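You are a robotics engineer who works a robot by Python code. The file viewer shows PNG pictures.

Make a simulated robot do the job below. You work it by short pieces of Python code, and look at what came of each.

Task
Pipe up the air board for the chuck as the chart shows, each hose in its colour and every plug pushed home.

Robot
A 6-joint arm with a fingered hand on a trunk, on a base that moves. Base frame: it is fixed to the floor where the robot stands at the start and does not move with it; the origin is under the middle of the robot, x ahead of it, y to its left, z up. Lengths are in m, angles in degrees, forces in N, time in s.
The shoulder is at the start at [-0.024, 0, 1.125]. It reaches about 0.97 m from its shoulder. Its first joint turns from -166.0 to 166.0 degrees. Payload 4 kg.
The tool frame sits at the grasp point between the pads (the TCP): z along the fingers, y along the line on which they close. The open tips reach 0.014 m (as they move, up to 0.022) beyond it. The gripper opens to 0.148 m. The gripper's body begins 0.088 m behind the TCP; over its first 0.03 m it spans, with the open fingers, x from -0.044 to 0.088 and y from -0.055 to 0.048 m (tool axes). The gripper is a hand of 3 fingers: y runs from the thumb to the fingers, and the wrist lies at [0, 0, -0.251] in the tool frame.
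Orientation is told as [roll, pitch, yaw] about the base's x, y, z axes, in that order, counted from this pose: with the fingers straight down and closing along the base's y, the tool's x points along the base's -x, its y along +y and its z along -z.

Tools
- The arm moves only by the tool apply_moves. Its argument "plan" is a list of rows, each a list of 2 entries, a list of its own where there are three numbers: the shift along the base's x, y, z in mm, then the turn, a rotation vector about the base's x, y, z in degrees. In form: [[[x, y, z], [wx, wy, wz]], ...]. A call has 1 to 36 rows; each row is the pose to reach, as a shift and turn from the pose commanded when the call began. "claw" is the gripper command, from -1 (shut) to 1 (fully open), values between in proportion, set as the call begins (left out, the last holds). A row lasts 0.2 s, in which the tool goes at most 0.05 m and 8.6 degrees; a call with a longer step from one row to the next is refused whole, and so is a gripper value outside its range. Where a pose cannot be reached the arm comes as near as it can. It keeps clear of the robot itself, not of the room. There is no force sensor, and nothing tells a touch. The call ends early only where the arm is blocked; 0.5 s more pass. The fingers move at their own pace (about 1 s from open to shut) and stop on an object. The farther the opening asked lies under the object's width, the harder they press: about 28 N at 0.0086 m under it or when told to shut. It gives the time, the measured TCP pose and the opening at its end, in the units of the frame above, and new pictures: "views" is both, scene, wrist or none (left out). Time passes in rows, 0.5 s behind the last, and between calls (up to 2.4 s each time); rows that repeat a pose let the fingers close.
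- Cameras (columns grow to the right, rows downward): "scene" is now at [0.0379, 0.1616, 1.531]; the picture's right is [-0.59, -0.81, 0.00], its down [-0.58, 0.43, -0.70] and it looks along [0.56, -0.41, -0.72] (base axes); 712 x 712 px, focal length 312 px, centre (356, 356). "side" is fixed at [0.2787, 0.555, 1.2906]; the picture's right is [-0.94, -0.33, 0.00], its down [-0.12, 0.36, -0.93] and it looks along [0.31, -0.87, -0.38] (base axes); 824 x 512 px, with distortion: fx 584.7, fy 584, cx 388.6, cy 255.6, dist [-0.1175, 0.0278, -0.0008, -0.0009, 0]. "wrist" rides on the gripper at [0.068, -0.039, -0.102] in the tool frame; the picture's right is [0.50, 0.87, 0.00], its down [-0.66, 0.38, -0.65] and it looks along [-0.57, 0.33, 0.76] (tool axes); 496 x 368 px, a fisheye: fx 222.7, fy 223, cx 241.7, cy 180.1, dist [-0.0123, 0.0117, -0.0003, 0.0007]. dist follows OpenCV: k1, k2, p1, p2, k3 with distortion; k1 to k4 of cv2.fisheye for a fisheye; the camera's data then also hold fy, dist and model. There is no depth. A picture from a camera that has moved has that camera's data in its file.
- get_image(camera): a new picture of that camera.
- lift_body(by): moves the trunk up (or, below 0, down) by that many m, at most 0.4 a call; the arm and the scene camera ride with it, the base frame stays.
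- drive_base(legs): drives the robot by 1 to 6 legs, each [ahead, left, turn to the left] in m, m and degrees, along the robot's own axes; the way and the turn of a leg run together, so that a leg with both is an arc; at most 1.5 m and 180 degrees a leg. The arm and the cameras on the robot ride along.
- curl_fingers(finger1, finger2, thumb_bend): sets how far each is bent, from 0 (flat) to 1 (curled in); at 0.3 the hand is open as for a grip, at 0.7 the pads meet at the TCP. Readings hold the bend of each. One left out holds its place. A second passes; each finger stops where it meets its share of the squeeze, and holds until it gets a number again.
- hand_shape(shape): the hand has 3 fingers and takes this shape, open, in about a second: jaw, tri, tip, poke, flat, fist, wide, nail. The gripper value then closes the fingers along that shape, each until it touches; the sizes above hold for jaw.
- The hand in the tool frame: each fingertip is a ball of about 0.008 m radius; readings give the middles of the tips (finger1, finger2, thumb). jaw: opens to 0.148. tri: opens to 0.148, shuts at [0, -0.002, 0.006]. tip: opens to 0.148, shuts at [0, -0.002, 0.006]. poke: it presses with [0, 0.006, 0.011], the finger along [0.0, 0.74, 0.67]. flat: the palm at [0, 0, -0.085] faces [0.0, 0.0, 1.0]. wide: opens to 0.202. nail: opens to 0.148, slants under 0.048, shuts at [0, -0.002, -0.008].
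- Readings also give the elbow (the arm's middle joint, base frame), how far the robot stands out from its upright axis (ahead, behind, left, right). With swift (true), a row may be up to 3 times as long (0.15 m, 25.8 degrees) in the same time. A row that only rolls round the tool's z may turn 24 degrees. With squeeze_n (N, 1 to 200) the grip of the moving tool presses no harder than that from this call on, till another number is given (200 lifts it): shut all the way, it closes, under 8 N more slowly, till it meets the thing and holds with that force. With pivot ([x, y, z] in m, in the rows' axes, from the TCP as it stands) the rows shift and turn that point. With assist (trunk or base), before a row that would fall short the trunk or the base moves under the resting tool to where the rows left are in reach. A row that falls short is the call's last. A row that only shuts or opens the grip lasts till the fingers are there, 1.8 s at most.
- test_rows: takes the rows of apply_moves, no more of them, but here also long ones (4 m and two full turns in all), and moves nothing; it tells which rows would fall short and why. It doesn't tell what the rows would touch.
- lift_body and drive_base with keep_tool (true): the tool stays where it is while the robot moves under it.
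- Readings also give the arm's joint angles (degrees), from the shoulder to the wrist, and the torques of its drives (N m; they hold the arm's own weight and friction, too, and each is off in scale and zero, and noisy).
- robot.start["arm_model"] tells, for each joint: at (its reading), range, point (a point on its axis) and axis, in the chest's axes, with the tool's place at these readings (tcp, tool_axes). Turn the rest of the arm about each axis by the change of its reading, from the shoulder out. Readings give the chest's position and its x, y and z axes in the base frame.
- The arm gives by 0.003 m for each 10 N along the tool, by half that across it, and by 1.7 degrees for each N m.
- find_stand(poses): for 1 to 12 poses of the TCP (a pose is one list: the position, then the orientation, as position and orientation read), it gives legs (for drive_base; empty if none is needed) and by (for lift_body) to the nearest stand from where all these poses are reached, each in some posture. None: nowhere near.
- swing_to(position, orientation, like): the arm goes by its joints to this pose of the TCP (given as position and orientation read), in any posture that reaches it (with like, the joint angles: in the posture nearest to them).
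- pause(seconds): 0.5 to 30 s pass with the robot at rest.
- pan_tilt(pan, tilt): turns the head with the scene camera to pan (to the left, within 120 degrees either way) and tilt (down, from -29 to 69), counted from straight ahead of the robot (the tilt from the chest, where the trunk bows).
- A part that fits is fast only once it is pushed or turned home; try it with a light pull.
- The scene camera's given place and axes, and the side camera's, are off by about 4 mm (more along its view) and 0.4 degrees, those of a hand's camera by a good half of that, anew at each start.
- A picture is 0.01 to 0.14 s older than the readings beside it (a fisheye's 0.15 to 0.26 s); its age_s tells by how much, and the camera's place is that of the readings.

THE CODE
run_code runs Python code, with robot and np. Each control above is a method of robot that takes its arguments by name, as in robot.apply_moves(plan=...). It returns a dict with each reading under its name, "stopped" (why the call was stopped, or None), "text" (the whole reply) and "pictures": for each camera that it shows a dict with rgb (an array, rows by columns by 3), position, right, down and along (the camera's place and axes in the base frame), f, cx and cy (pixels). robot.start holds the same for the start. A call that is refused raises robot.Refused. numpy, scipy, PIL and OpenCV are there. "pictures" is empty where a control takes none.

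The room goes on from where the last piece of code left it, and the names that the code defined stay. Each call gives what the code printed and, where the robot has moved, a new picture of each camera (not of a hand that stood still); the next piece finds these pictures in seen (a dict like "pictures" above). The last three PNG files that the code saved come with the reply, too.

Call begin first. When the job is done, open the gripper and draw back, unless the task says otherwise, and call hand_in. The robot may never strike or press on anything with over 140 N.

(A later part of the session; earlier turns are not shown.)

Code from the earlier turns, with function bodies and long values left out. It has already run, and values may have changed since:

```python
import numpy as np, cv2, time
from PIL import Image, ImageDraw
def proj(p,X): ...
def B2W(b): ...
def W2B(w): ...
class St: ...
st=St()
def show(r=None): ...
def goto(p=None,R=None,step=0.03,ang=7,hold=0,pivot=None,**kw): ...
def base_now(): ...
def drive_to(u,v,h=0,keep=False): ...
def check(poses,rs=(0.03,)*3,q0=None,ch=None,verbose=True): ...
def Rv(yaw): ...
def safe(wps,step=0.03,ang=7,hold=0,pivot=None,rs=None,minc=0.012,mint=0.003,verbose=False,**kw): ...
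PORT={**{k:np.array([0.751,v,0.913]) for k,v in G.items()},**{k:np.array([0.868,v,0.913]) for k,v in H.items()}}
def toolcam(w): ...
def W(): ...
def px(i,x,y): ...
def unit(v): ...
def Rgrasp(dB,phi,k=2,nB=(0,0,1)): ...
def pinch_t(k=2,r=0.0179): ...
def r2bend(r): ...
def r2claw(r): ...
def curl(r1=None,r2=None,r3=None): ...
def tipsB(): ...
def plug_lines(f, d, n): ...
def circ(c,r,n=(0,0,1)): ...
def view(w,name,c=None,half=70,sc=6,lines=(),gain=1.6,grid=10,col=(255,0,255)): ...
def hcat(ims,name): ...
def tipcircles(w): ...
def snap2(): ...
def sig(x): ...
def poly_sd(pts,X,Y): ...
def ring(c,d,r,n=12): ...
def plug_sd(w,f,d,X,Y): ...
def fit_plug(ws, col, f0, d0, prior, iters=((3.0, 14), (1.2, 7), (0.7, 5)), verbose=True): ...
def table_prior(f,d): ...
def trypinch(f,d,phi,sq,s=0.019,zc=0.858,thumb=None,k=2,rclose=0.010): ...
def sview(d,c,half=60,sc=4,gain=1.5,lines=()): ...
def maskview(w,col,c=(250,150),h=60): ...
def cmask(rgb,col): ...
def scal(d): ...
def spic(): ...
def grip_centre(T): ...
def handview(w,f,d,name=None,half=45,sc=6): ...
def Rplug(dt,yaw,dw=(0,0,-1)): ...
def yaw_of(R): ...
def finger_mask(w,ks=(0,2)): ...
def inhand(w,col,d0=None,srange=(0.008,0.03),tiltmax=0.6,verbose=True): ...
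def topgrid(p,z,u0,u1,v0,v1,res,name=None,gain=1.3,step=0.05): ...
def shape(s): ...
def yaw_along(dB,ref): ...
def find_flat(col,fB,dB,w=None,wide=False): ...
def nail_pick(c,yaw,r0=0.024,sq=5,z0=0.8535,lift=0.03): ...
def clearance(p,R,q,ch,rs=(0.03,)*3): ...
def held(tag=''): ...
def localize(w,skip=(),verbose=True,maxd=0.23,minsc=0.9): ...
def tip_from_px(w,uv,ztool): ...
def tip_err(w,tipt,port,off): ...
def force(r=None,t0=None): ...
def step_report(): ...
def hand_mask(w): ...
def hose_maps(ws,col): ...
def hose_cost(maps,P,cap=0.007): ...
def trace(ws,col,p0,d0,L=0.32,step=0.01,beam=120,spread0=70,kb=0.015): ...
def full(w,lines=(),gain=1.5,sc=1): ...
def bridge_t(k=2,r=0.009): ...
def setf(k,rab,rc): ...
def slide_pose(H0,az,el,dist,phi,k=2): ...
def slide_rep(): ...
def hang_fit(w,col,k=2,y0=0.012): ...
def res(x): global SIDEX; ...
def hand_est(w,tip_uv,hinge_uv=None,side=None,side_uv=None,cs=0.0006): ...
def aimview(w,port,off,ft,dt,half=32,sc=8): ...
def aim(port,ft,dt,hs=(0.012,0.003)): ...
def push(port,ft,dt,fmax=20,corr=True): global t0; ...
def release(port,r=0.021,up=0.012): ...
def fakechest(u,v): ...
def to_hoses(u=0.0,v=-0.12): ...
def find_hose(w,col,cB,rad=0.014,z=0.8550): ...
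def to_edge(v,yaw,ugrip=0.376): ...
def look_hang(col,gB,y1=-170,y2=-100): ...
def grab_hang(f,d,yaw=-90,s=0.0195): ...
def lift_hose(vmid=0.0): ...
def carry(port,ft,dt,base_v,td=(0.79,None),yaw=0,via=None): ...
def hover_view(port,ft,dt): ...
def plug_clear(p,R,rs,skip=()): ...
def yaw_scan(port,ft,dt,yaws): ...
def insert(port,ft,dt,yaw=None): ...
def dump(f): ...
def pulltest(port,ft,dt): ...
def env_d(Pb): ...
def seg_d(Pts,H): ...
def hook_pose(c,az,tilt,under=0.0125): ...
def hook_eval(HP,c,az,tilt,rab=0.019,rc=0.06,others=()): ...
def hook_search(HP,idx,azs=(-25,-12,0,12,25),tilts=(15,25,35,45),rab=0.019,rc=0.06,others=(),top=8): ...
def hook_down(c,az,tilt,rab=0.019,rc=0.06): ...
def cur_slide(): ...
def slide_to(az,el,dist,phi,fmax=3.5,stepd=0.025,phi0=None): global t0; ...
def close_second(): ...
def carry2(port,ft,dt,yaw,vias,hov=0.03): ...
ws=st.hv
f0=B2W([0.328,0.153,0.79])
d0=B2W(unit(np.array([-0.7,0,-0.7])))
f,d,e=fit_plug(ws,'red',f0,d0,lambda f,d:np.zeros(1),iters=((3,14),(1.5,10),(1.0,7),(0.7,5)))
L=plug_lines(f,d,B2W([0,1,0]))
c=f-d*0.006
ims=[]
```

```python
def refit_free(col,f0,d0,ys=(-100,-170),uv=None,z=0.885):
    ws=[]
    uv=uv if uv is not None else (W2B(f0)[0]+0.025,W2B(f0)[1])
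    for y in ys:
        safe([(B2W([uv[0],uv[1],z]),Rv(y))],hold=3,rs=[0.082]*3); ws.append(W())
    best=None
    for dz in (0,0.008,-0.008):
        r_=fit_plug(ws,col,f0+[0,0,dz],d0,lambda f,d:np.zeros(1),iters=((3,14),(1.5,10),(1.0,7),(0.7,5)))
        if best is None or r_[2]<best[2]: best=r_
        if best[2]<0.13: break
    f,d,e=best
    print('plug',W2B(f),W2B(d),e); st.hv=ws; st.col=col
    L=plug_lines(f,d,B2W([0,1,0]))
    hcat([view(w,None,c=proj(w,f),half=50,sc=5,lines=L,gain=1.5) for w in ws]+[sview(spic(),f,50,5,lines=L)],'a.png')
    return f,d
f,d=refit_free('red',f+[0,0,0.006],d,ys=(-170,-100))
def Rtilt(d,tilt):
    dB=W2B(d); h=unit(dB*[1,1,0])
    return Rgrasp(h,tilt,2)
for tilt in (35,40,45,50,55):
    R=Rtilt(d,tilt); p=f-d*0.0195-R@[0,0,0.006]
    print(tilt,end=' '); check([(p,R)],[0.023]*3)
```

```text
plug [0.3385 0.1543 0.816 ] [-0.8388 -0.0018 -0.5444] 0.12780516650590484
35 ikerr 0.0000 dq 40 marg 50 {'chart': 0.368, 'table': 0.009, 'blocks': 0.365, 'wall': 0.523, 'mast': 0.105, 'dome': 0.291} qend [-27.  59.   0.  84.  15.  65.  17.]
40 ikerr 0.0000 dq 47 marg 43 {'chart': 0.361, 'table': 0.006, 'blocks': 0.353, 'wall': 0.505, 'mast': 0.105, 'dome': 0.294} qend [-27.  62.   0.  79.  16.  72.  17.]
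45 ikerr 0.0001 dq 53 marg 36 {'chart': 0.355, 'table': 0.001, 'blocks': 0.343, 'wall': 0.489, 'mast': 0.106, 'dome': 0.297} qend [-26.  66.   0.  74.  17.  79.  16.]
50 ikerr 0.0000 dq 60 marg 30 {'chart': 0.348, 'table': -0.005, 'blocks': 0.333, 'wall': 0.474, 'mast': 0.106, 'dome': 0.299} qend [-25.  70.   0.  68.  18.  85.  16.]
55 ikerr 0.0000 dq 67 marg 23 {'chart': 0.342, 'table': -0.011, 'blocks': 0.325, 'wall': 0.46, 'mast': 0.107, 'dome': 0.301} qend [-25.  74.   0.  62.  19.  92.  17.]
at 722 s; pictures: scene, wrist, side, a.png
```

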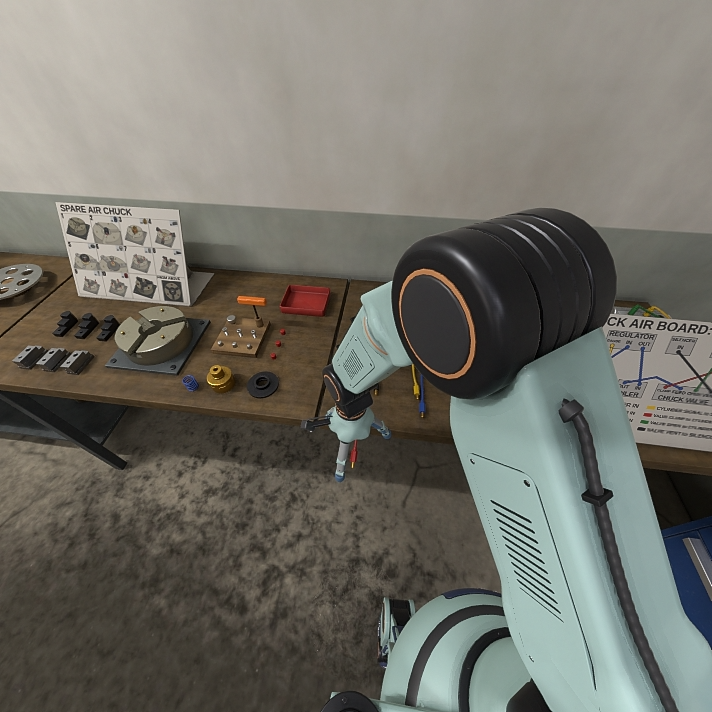

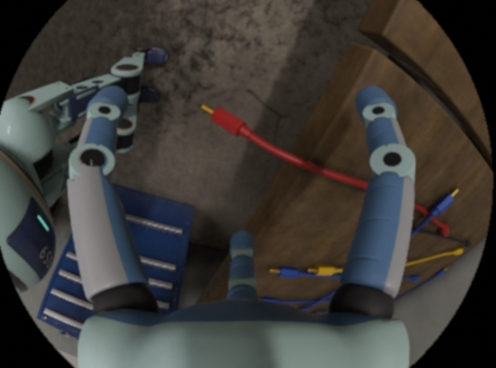

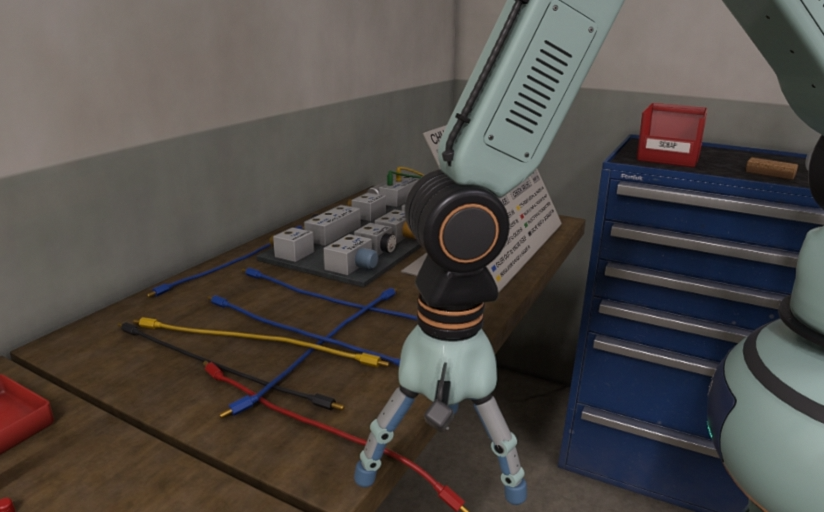

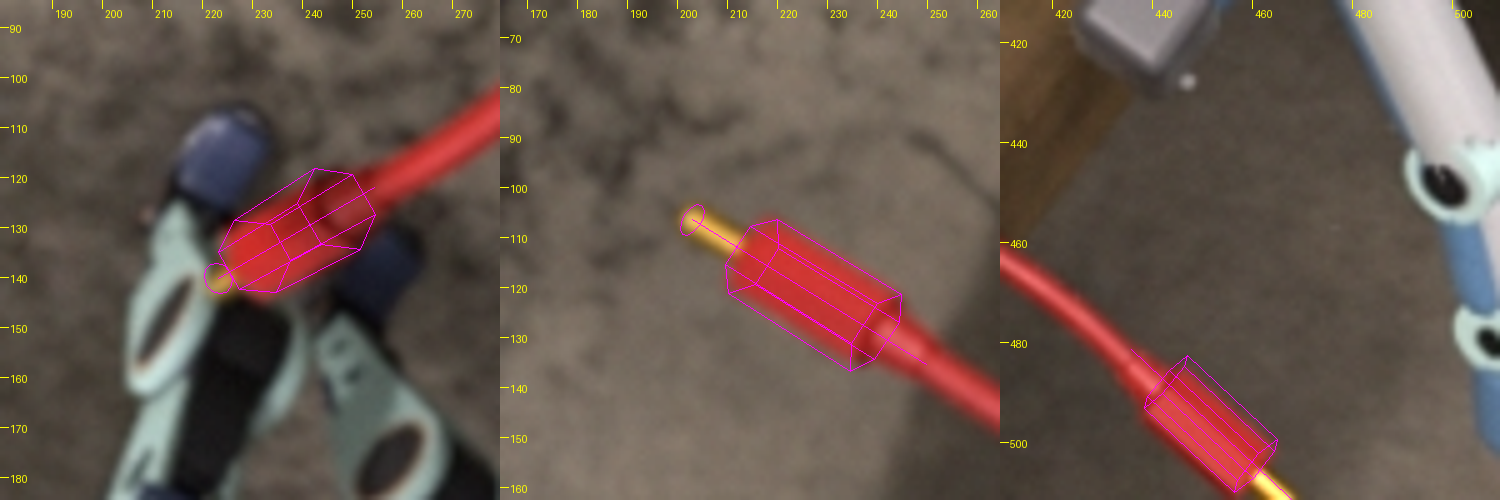

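```python
R=Rtilt(d,40); c=f-d*0.0195
p=c-R@np.array([0,-0.003,0.006])
safe([(p+[0,0,0.07],R)],claw=r2claw(0.023),hold=3,rs=[0.06]*3,squeeze_n=8)
safe([(p+B2W([-0.004,0,0.02]),R),(p,R)],step=0.006,hold=2,rs=[0.023]*3,mint=0.002)
w0=W(); w0['wt']=1.5
f2,d2,e=fit_plug(st.hv+[w0],'red',f,d,lambda f,d:np.zeros(1),iters=((1.5,10),(0.7,5)))
print(W2B(f2),W2B(d2),e, 'centre in tool',(w0['tR'].T@(f2-d2*0.0195-w0['tp'])*1000).round(1),w0['tR'].T@d2)
hcat([view(w0,None,c=(242,152),half=60,sc=5,gain=1.6,lines=plug_lines(f2,d2,B2W([0,1,0]))),sview(spic(),st.p,50,5)],'a.png')
```

```text
[0.3376 0.154  0.8149] [-0.8473 -0.0092 -0.5311] 0.1506584322655863 centre in tool [1.2 1.4 7.7] [-0.0006 -0.3275  0.9448]
at 728 s; pictures: scene, wrist, side, a.png
```

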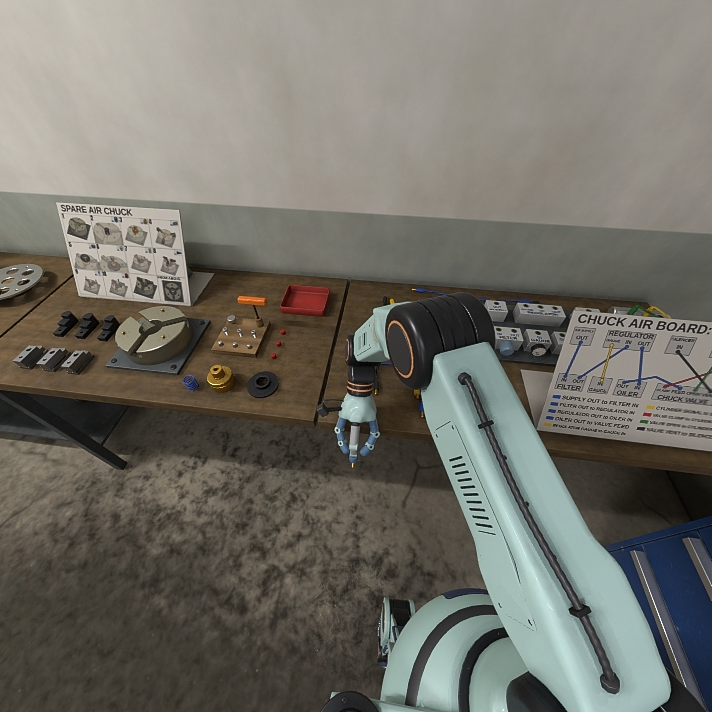

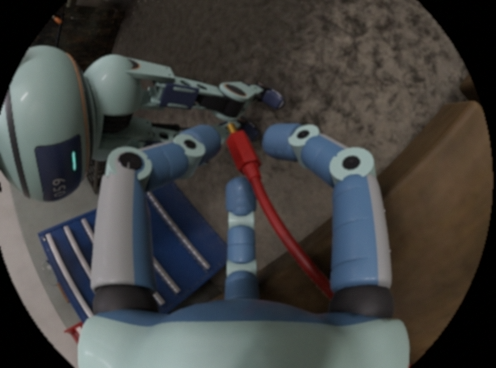

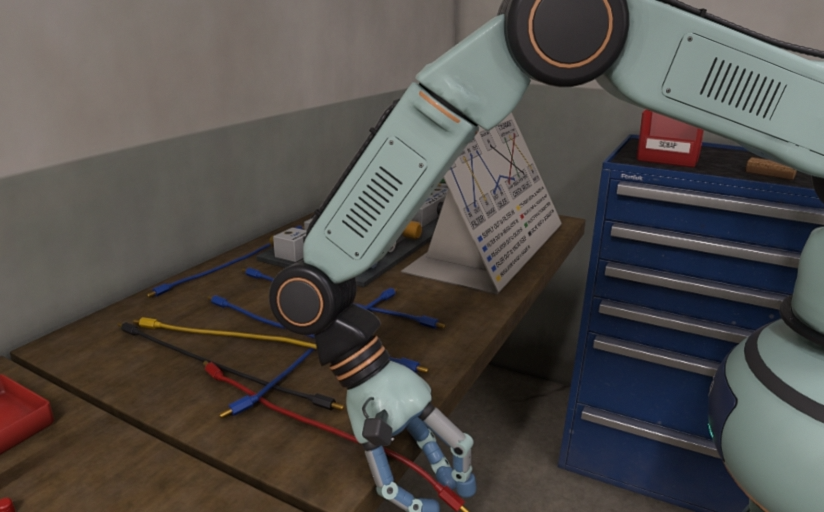

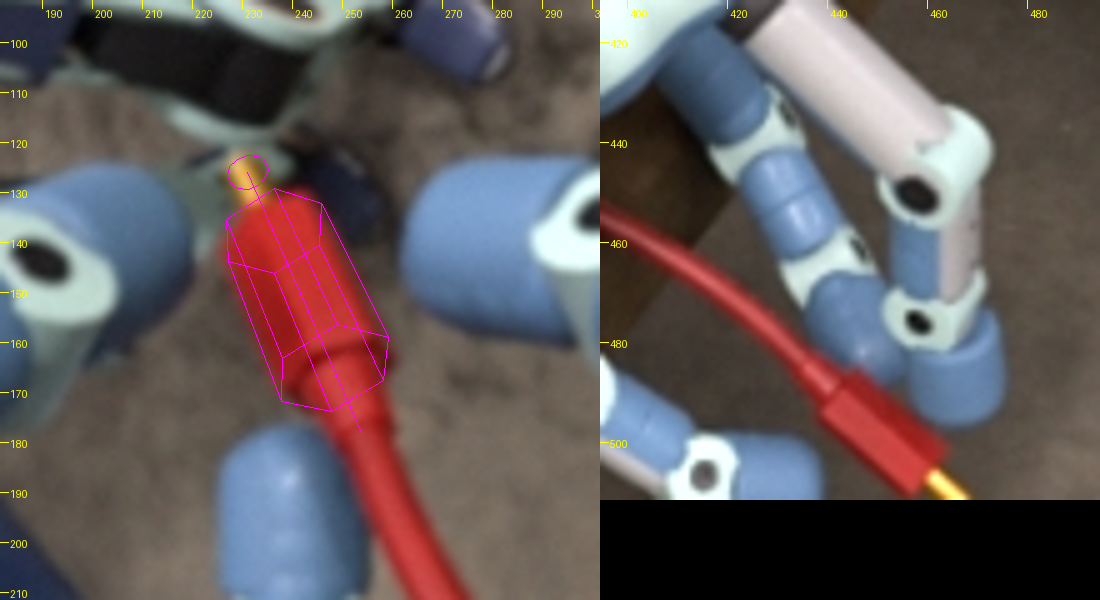

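```python
goto(st.cp+st.cR@np.array([0.0012,0.0015,0.0015]),step=0.004,hold=1)
goto(claw=-1,squeeze_n=8,hold=4); held(); w1=W()
goto(squeeze_n=25,hold=3); held(); w=W()
hcat([view(w1,None,c=(242,156),half=45,sc=5,gain=1.6),view(w,None,c=(242,156),half=36,sc=9,gain=1.6,grid=5),sview(spic(),st.p,45,5)],'a.png')
```

```text
held  c [ 0.1 -0.3  5.1] rad 12.2 open 0.0116
held  c [0.8 0.7 5.4] rad 11.7 open 0.0108
at 733 s; pictures: scene, wrist, side, a.png
```

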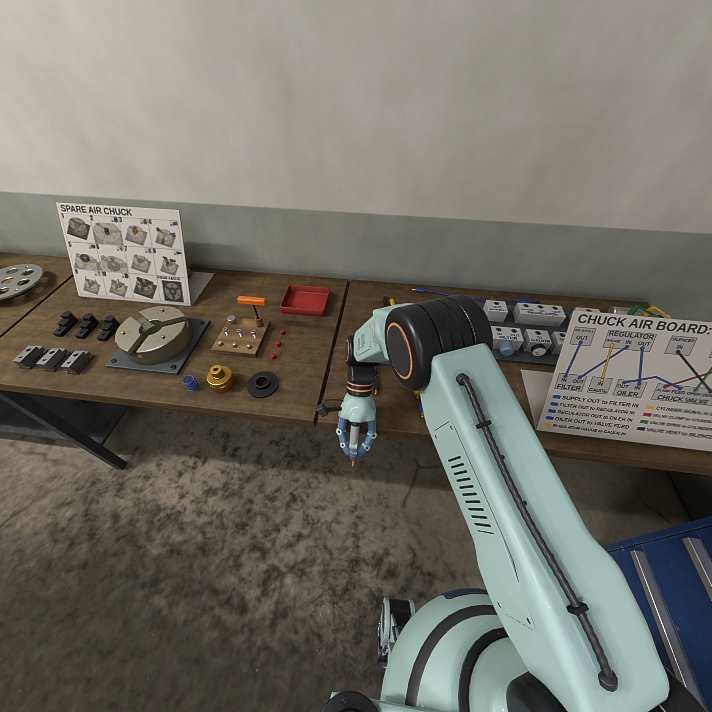

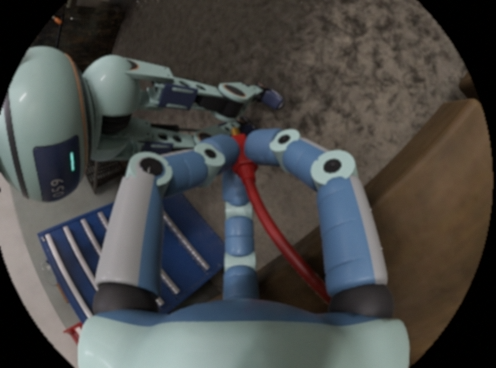

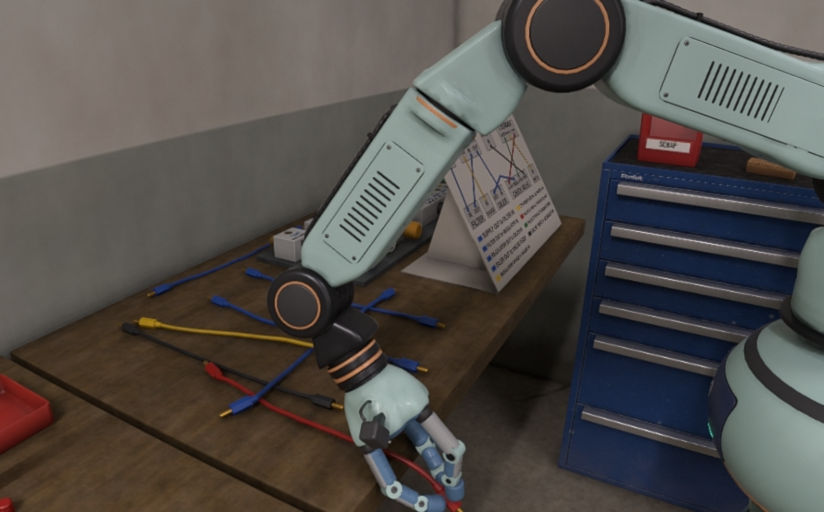

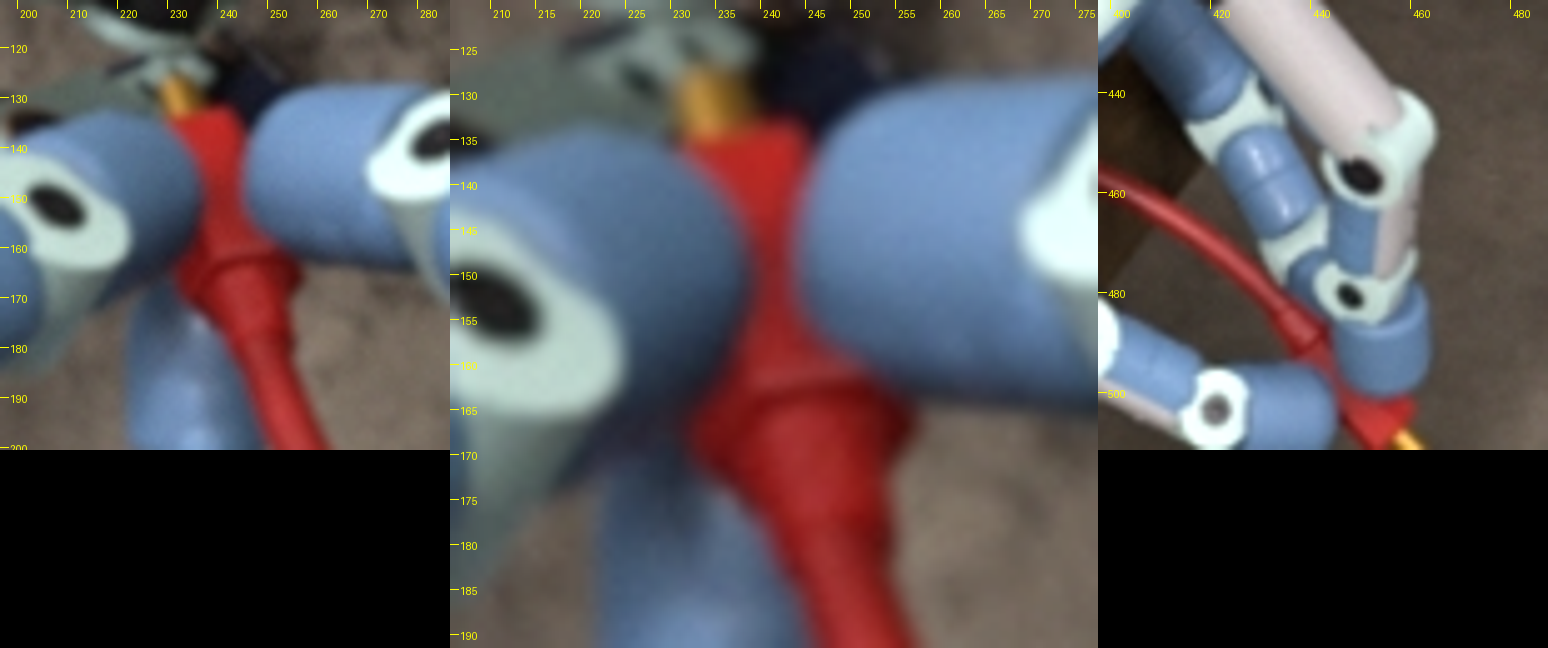

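```python
pB=W2B(st.cp)
ims=[]
safe([(B2W([pB[0],pB[1]+0.01,pB[2]+0.05]),Rtilt(d,25))],step=0.008,ang=4,hold=1); held(); ims.append(sview(spic(),st.p+[0,0,0.02],70,3))
safe([(B2W([pB[0]+0.01,pB[1]+0.02,pB[2]+0.09]),Rv(-90))],step=0.008,ang=4,hold=2); held(); ims.append(sview(spic(),st.p+[0,0,0.02],70,3))
w=W()
hcat(ims+[view(w,None,c=(242,156),half=36,sc=9,gain=1.6,grid=5)],'a.png')
```

```text
held  c [0.3 1.5 4.8] rad 12.1 open 0.0109
held  c [-0.3  1.5  5. ] rad 11.6 open 0.0115
at 737 s; pictures: scene, wrist, side, a.png
```

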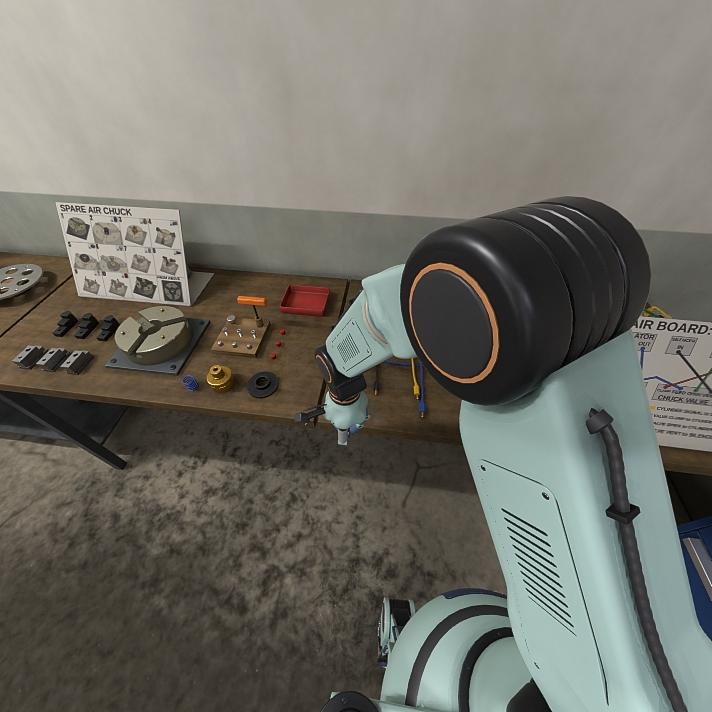

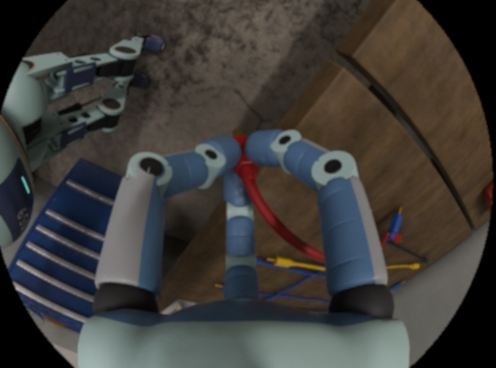

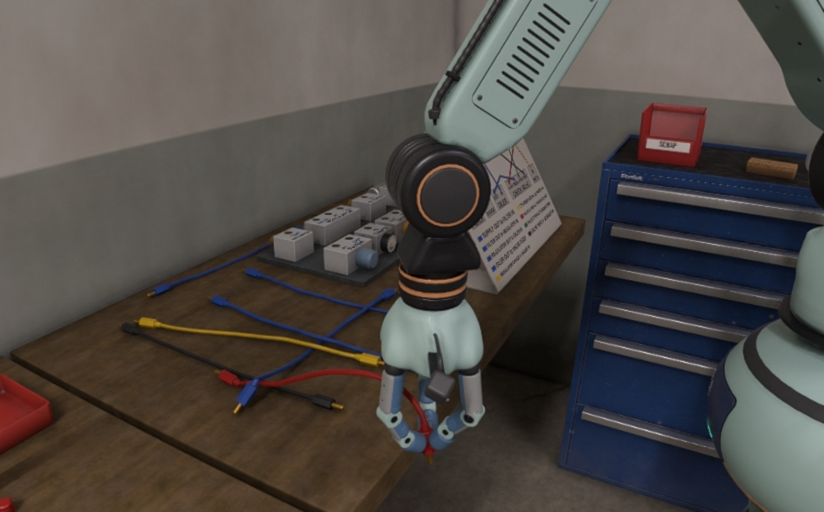

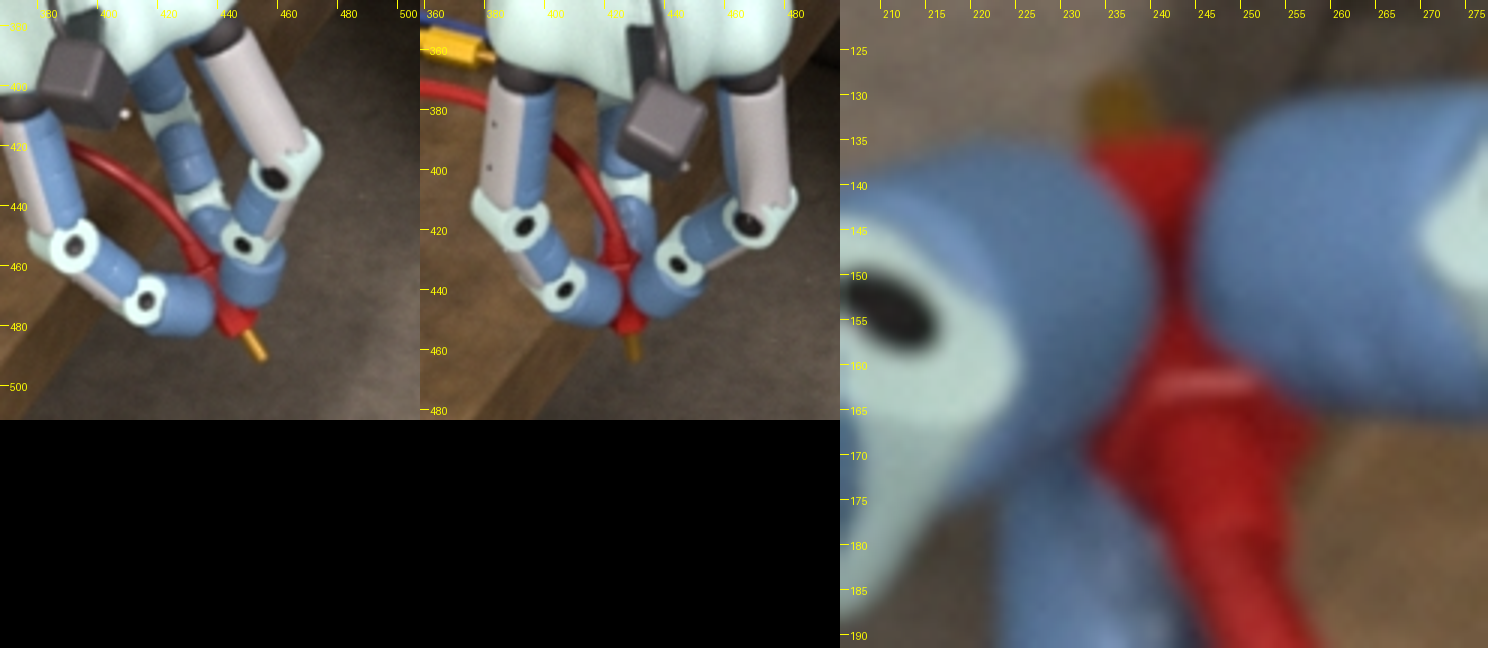

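```python
pB=W2B(st.cp)
safe([(B2W([0.36,0.21,0.97]),Rv(-90)),(B2W([0.38,0.21,1.05]),Rv(-90))],step=0.01,hold=1); held()
s1=spic()
safe([(B2W([0.42,0.18,1.17]),Rv(-90))],step=0.012,hold=3); held()
hcat([Image.fromarray(s1['rgb']),Image.fromarray(spic()['rgb'])],'a.png')
```

```text
held  c [-0.3  1.5  5. ] rad 11.6 open 0.0116
held  c [-0.5  0.5  4.6] rad 11.8 open 0.0115
at 744 s; pictures: scene, wrist, side, a.png
```

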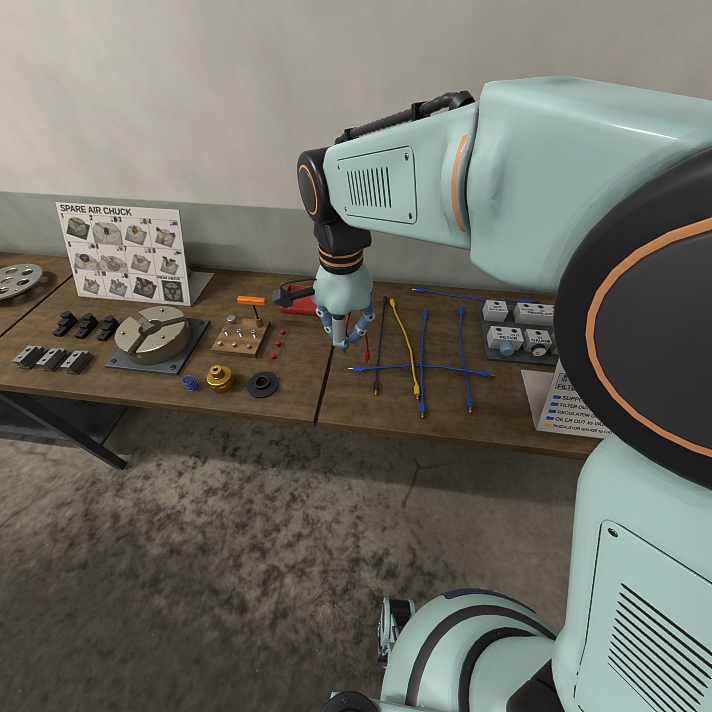

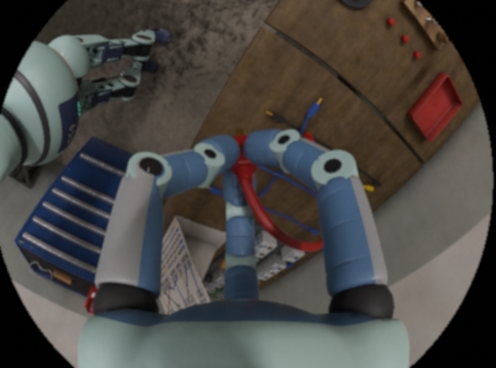

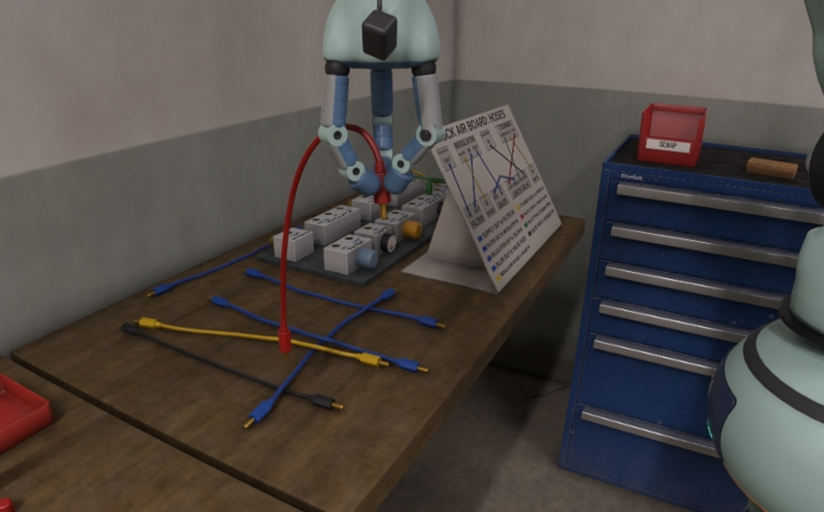

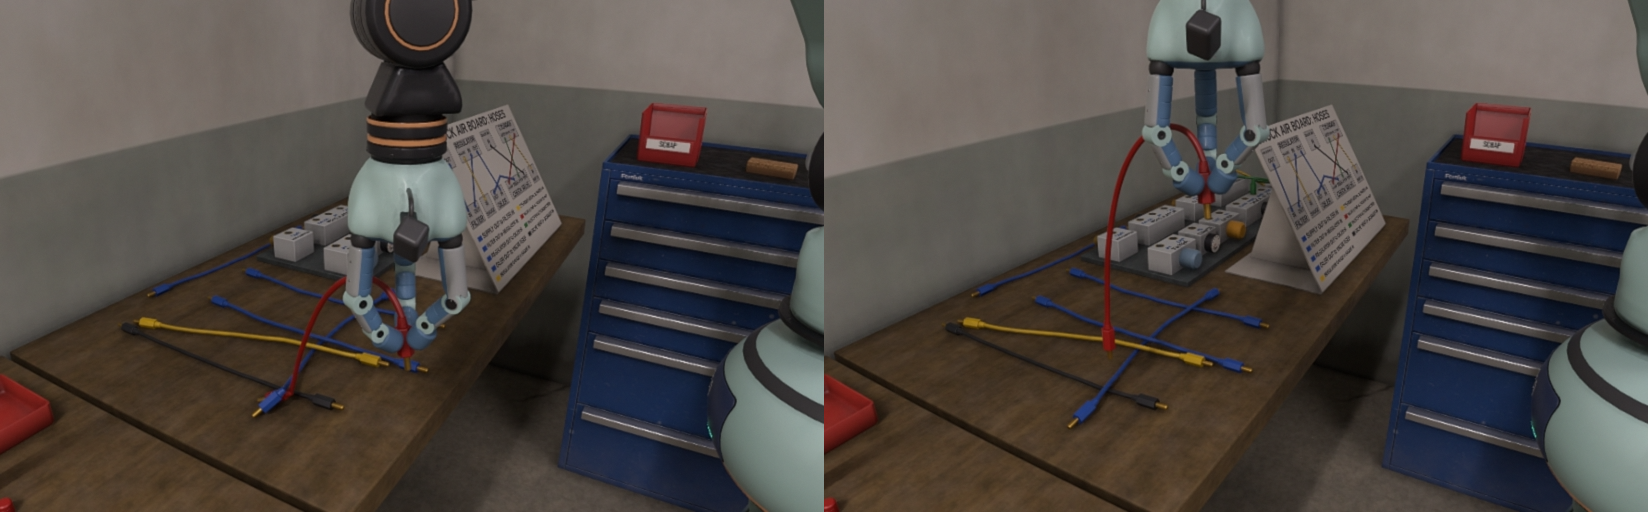

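```python
safe([(B2W([0.46,0.08,1.22]),Rv(-50)),(B2W([0.47,0.0,1.24]),Rv(0))],step=0.015,ang=4,hold=2); held()
w=W(); view(w,'a.png',c=(242,156),half=36,sc=9,gain=1.6,grid=5)
drive_to(0.272,-0.15,0); held()
b,_=base_now()
safe([(B2W([0.79,b[1]-0.03,1.22]),Rv(0))],step=0.012,hold=1)
drive_to(0.272,-0.42,0); held()
safe([(B2W([0.795,-0.385,1.10]),Rv(0))],step=0.01,hold=4); show()
```

```text
held  c [ 0.2 -0.   4.7] rad 11.3 open 0.0115
base (array([ 0.2756, -0.1551]), 0.0) None chest [ 0.2364 -0.1537  1.1705] [0.522, 0.26, 0.334, 0.26]
held  c [0.5 0.2 4.3] rad 11.5 open 0.0115
base (array([ 0.2681, -0.4168]), 0.3000000000000007) None chest [ 0.2314 -0.4155  1.1691] [0.57, 0.26, 0.335, 0.26]
held  c [0.1 0.1 4.8] rad 11.4 open 0.0116
t 764.4 B [ 0.7943 -0.3864  1.0994] ori [0.0, 0.1, -9.9] open 0.0115 bend [0.69, 0.69, 0.67] q [-3.1, 24.4, 0.0, 89.7, -0.3, 62.0, -86.6] stop None
at 764 s; pictures: scene, wrist, side, a.png
```

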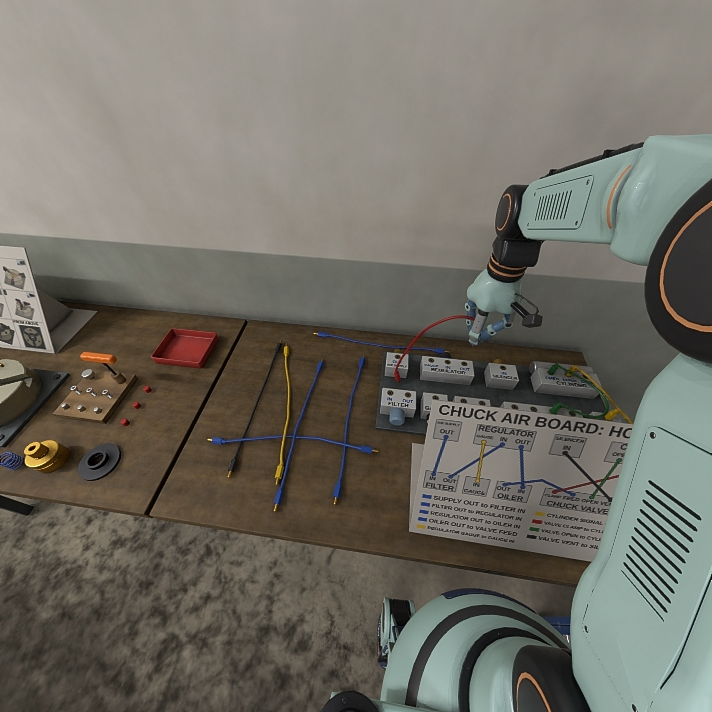

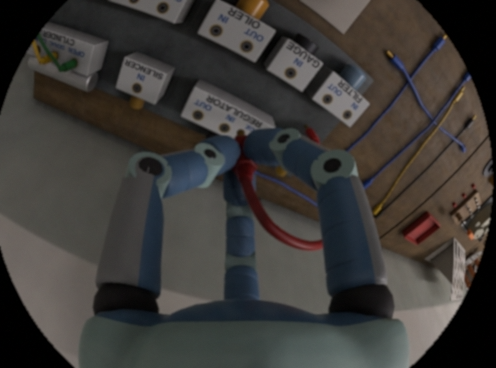

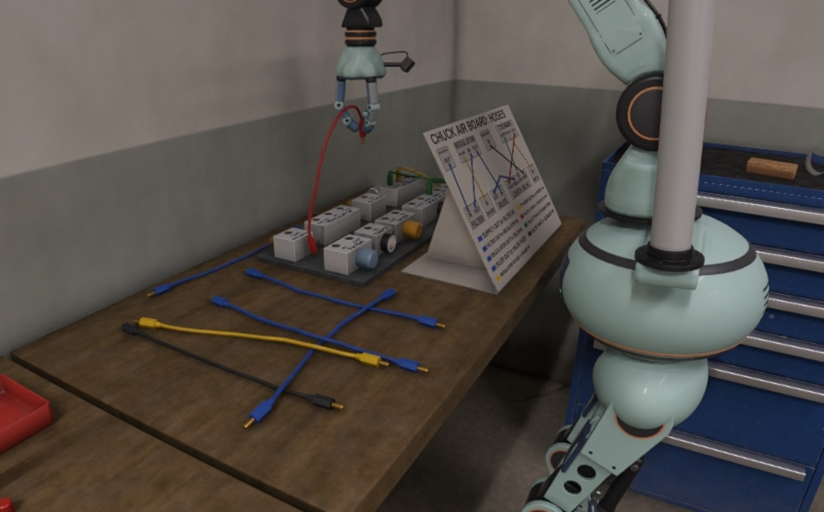

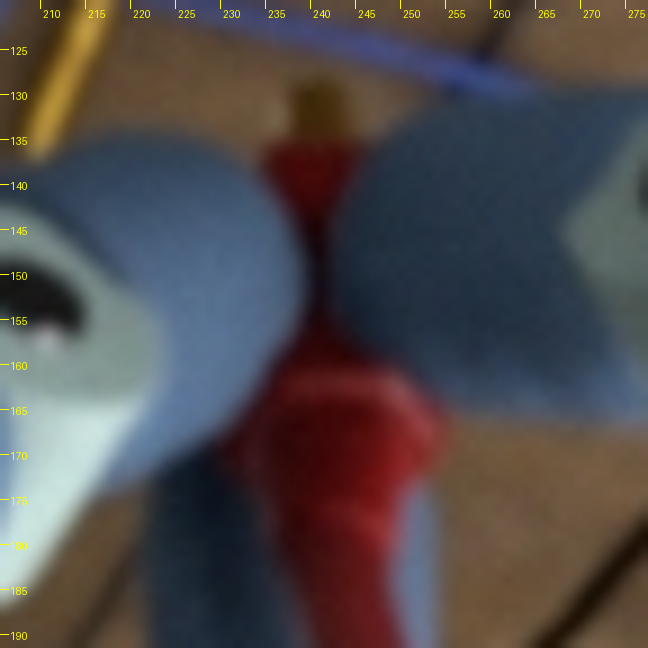

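```python
ft,dt=hand_est(w,(241,131.5),(242.5,181))
yaw_scan('v_clamp',ft,dt,[-20,0,20])
R=Rplug(dt,0); tipt=ft+dt*0.014; P=PORT['v_clamp']
safe([(B2W([0.795,-0.43,1.05]),R),(B2W([0.785,-0.49,1.0]),R),(B2W(P+[0,0,0.03])-R@tipt,R)],step=0.012,hold=2); held()
w=hover_view('v_clamp',ft,dt)
```

```text
tip [ 1.9 -1.9 37.6] d [ 0.055 -0.052  0.997] tilt 4.4 s 18.9 res 0.3
plug clearance by yaw -20:42/36 0:37/31 20:40/35
held  c [0.7 0.9 4.6] rad 11.5 open 0.0119
loc ['v_clamp', 'v_feed'] [[0.1, -0.1], [0.1, -0.1]] -> [ 0.08 -0.1 ]
at 772 s; pictures: scene, wrist, side, a.png
```

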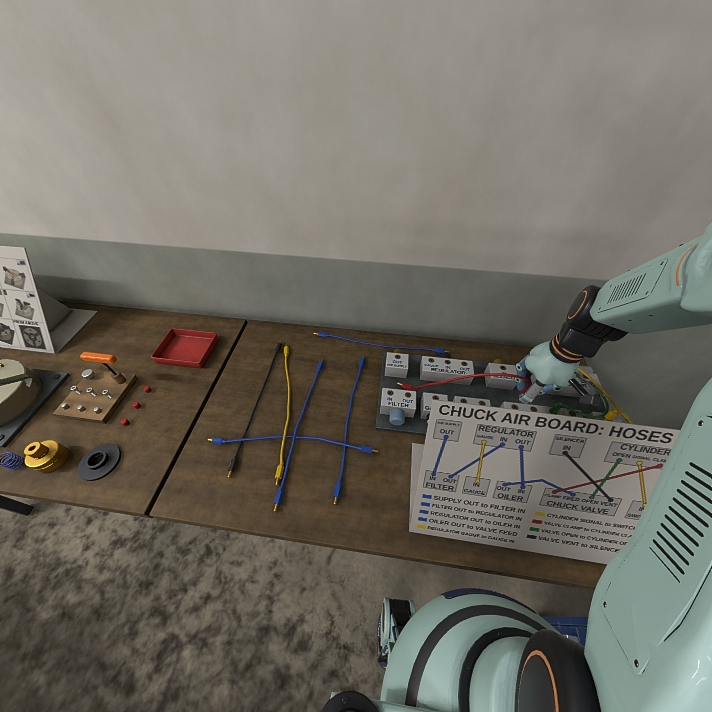

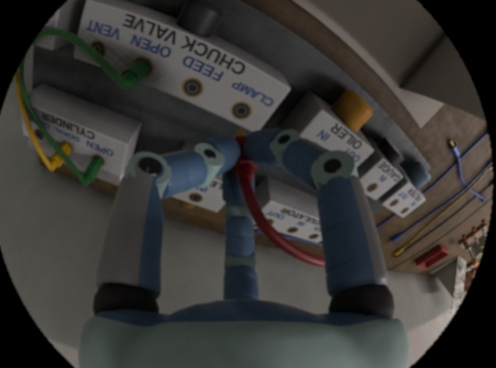

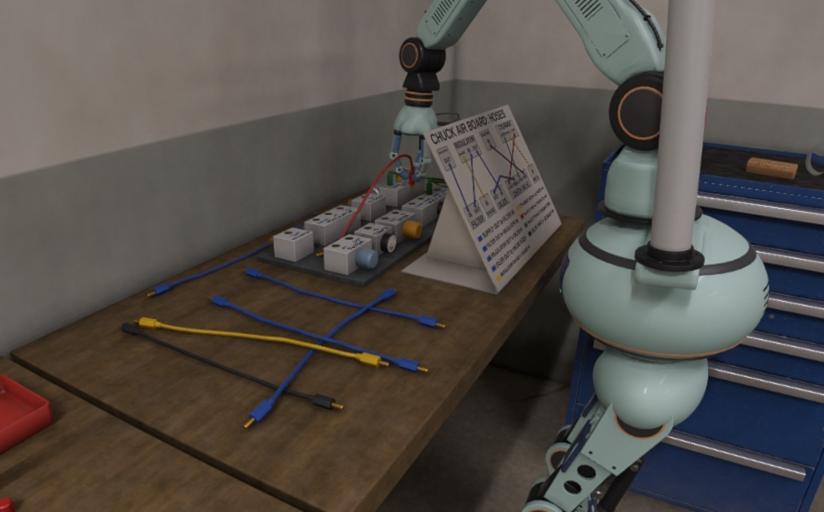

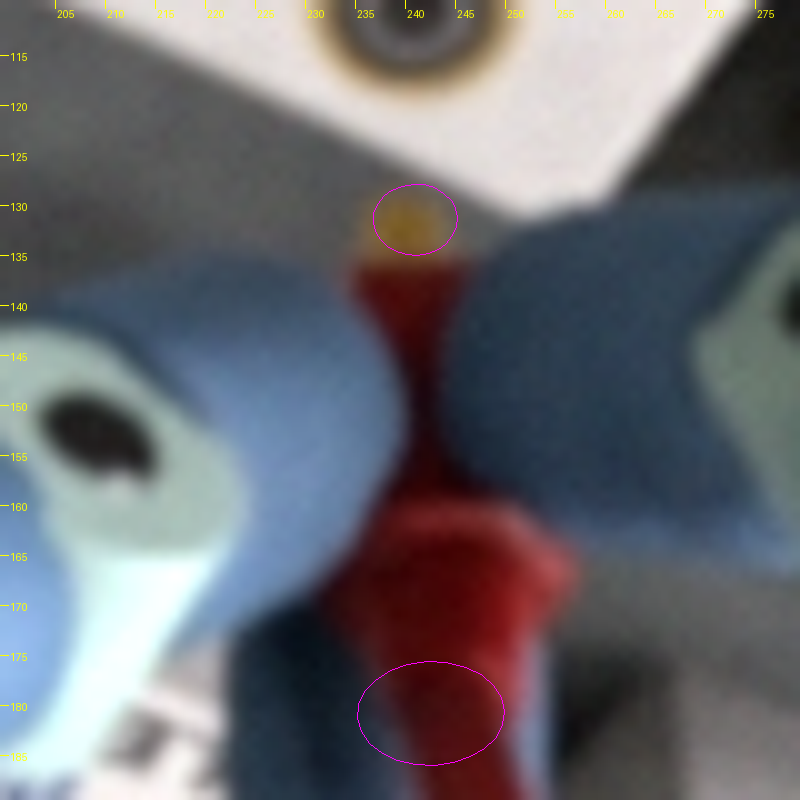

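```python
ft,dt=hand_est(w,(240.2,131.7),(244.5,179.5))
print(insert('v_clamp',ft,dt,0)); show()
```

```text
tip [ 1.1 -2.1 38.4] d [ 0.021 -0.073  0.997] tilt 4.3 s 19.9 res 0.8
held  c [-0.2  0.2  4.1] rad 10.8 open 0.012
loc ['v_clamp', 'v_feed'] [[-0.0, -0.2], [-0.0, -0.3]] -> [-0.03 -0.25]
err [ 1.2  0.8 30.5]
loc ['v_feed'] [[-0.4, -0.6]] -> [-0.44 -0.56]
err [ 0.1  1.2 10.7]
loc ['v_feed'] [[-0.2, -0.7]] -> [-0.22 -0.68]
err [-0.1 -1.7  4.4]
loc ['v_feed'] [[-0.1, -0.4]] -> [-0.09 -0.42]
err [ 0.6569 -1.5587  4.7534]
push depth:F 0.8:0(0,0) 2.6:-1(1,-0) 3.3:2(0,-1) 4.7:4(0,-1) 6.9:4(0,-1) 10.0:5(1,-0) 10.0:7(1,-0) 11.7:10(1,-0) 12.1:12(0,0) 13.4:11(0,-1) 15.8:11(1,-0) 16.3:16(2,1) 16.1:20(1,0)
held  c [0.  0.8 3.5] rad 11.2 open 0.0126
pull depth:F 16.0:2 15.9:2 15.5:-4 15.5:-4 15.2:-7 14.9:8 14.2:-3 HOLDS
True
t 797.0 B [ 0.7523 -0.5238  0.9433] ori [4.2, -1.3, -9.9] open 0.0252 bend [0.63, 0.63, 0.63] q [14.9, 33.8, 0.0, 104.4, 8.8, 38.0, -111.6] stop None
at 797 s; pictures: scene, wrist, side, a.png
```

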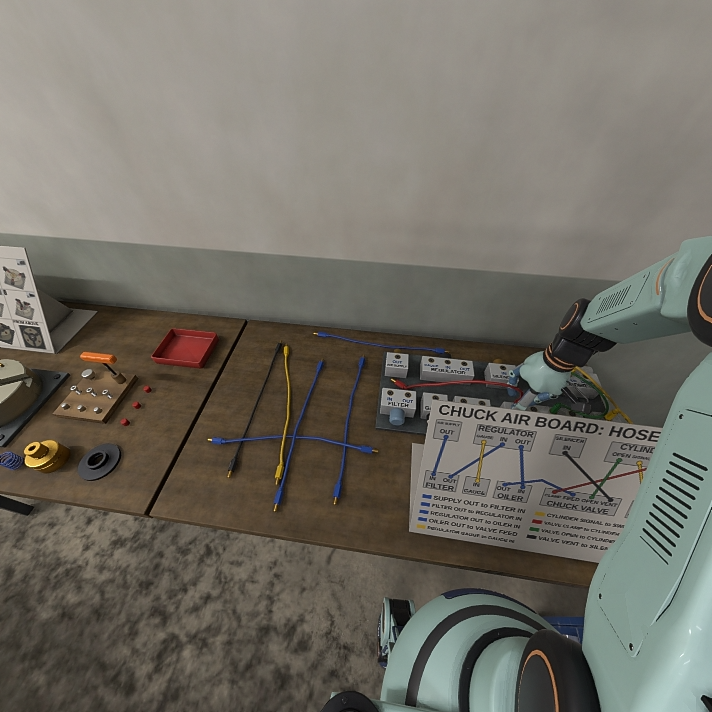

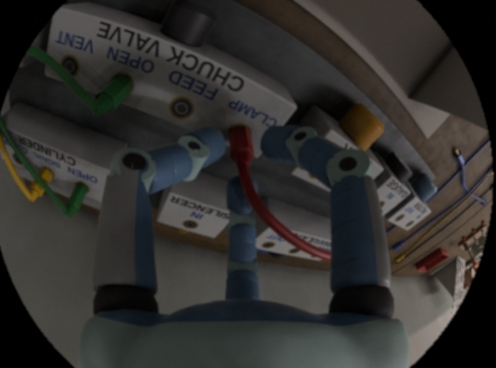

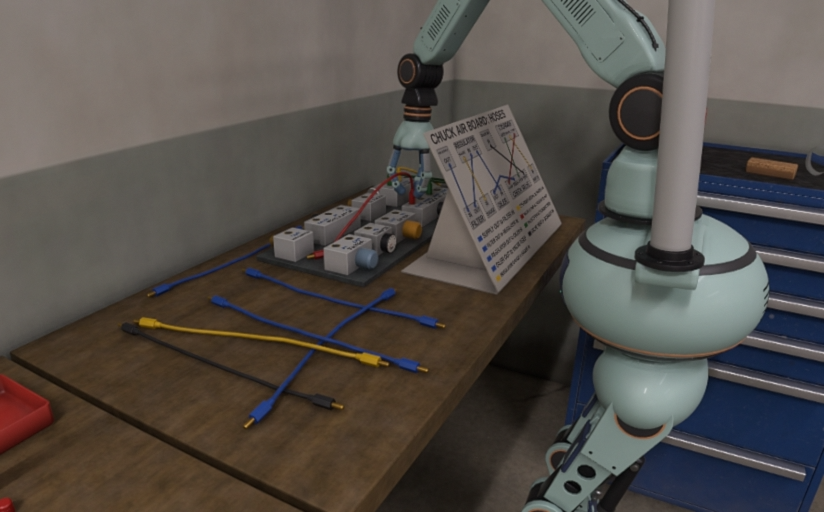

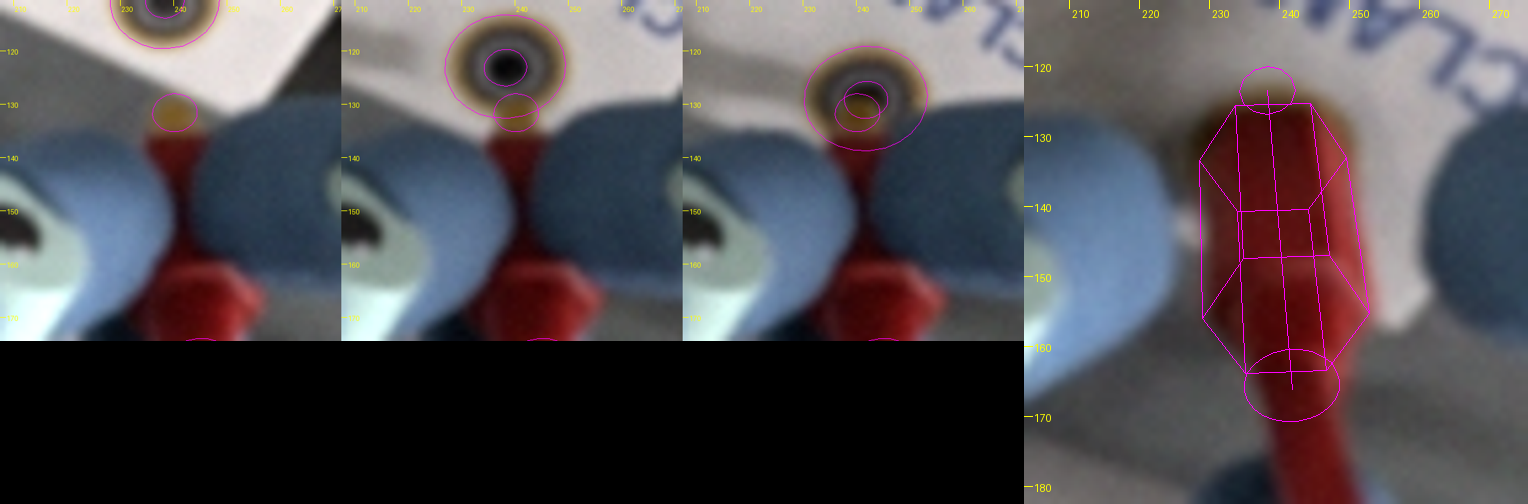

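```python
goto(claw=r2claw(0.03),hold=2)
goto(st.cp+[0,0,0.09],step=0.012,hold=1)
goto(claw=0.6,hold=2)
safe([(B2W([0.79,-0.42,1.04]),Rv(-60))],step=0.03,ang=8,hold=2)
wa=W()
safe([(B2W([0.77,-0.42,1.04]),Rv(-180))],step=0.03,ang=8,hold=2)
wb=W()
HP,cs,nv=trace([wa,wb],'red',B2W(PORT['v_clamp']+[0,0,0.036]),B2W(unit(np.array([0.05,0.3,1]))),L=0.31)
for p_,c_,n_ in list(zip(HP,cs,nv))[::2]: print(np.round(W2B(p_),4),np.round(c_,2),n_)
hcat([full(wa,[HP]),full(wb,[HP])],'a.png')
```

```text
[ 0.7531 -0.5241  0.9423] 6.49 1.0
[ 0.7617 -0.5103  0.9538] 4.0 1.0
[ 0.7627 -0.4951  0.9665] 38.55 2.0
[ 0.7576 -0.4809  0.9795] 32.6 2.0
[ 0.758  -0.4631  0.9875] 3.2 2.0
[ 0.7603 -0.4438  0.9837] 1.42 2.0
[ 0.7639 -0.4248  0.9785] 2.9 2.0
[ 0.7674 -0.4061  0.9724] 5.34 2.0
[ 0.7706 -0.3882  0.9641] 5.14 2.0
[ 0.7735 -0.3714  0.9536] 1.24 2.0
[ 0.7768 -0.3554  0.9422] 2.5 2.0
[ 0.7799 -0.3397  0.9302] 2.28 2.0
[ 0.7841 -0.3237  0.9189] 0.46 2.0
[ 0.7894 -0.3075  0.9085] 0.86 2.0
[ 0.794  -0.2921  0.8966] 1.95 2.0
[ 0.7986 -0.2777  0.8834] 0.0 2.0
at 808 s; pictures: scene, wrist, side, a.png
```

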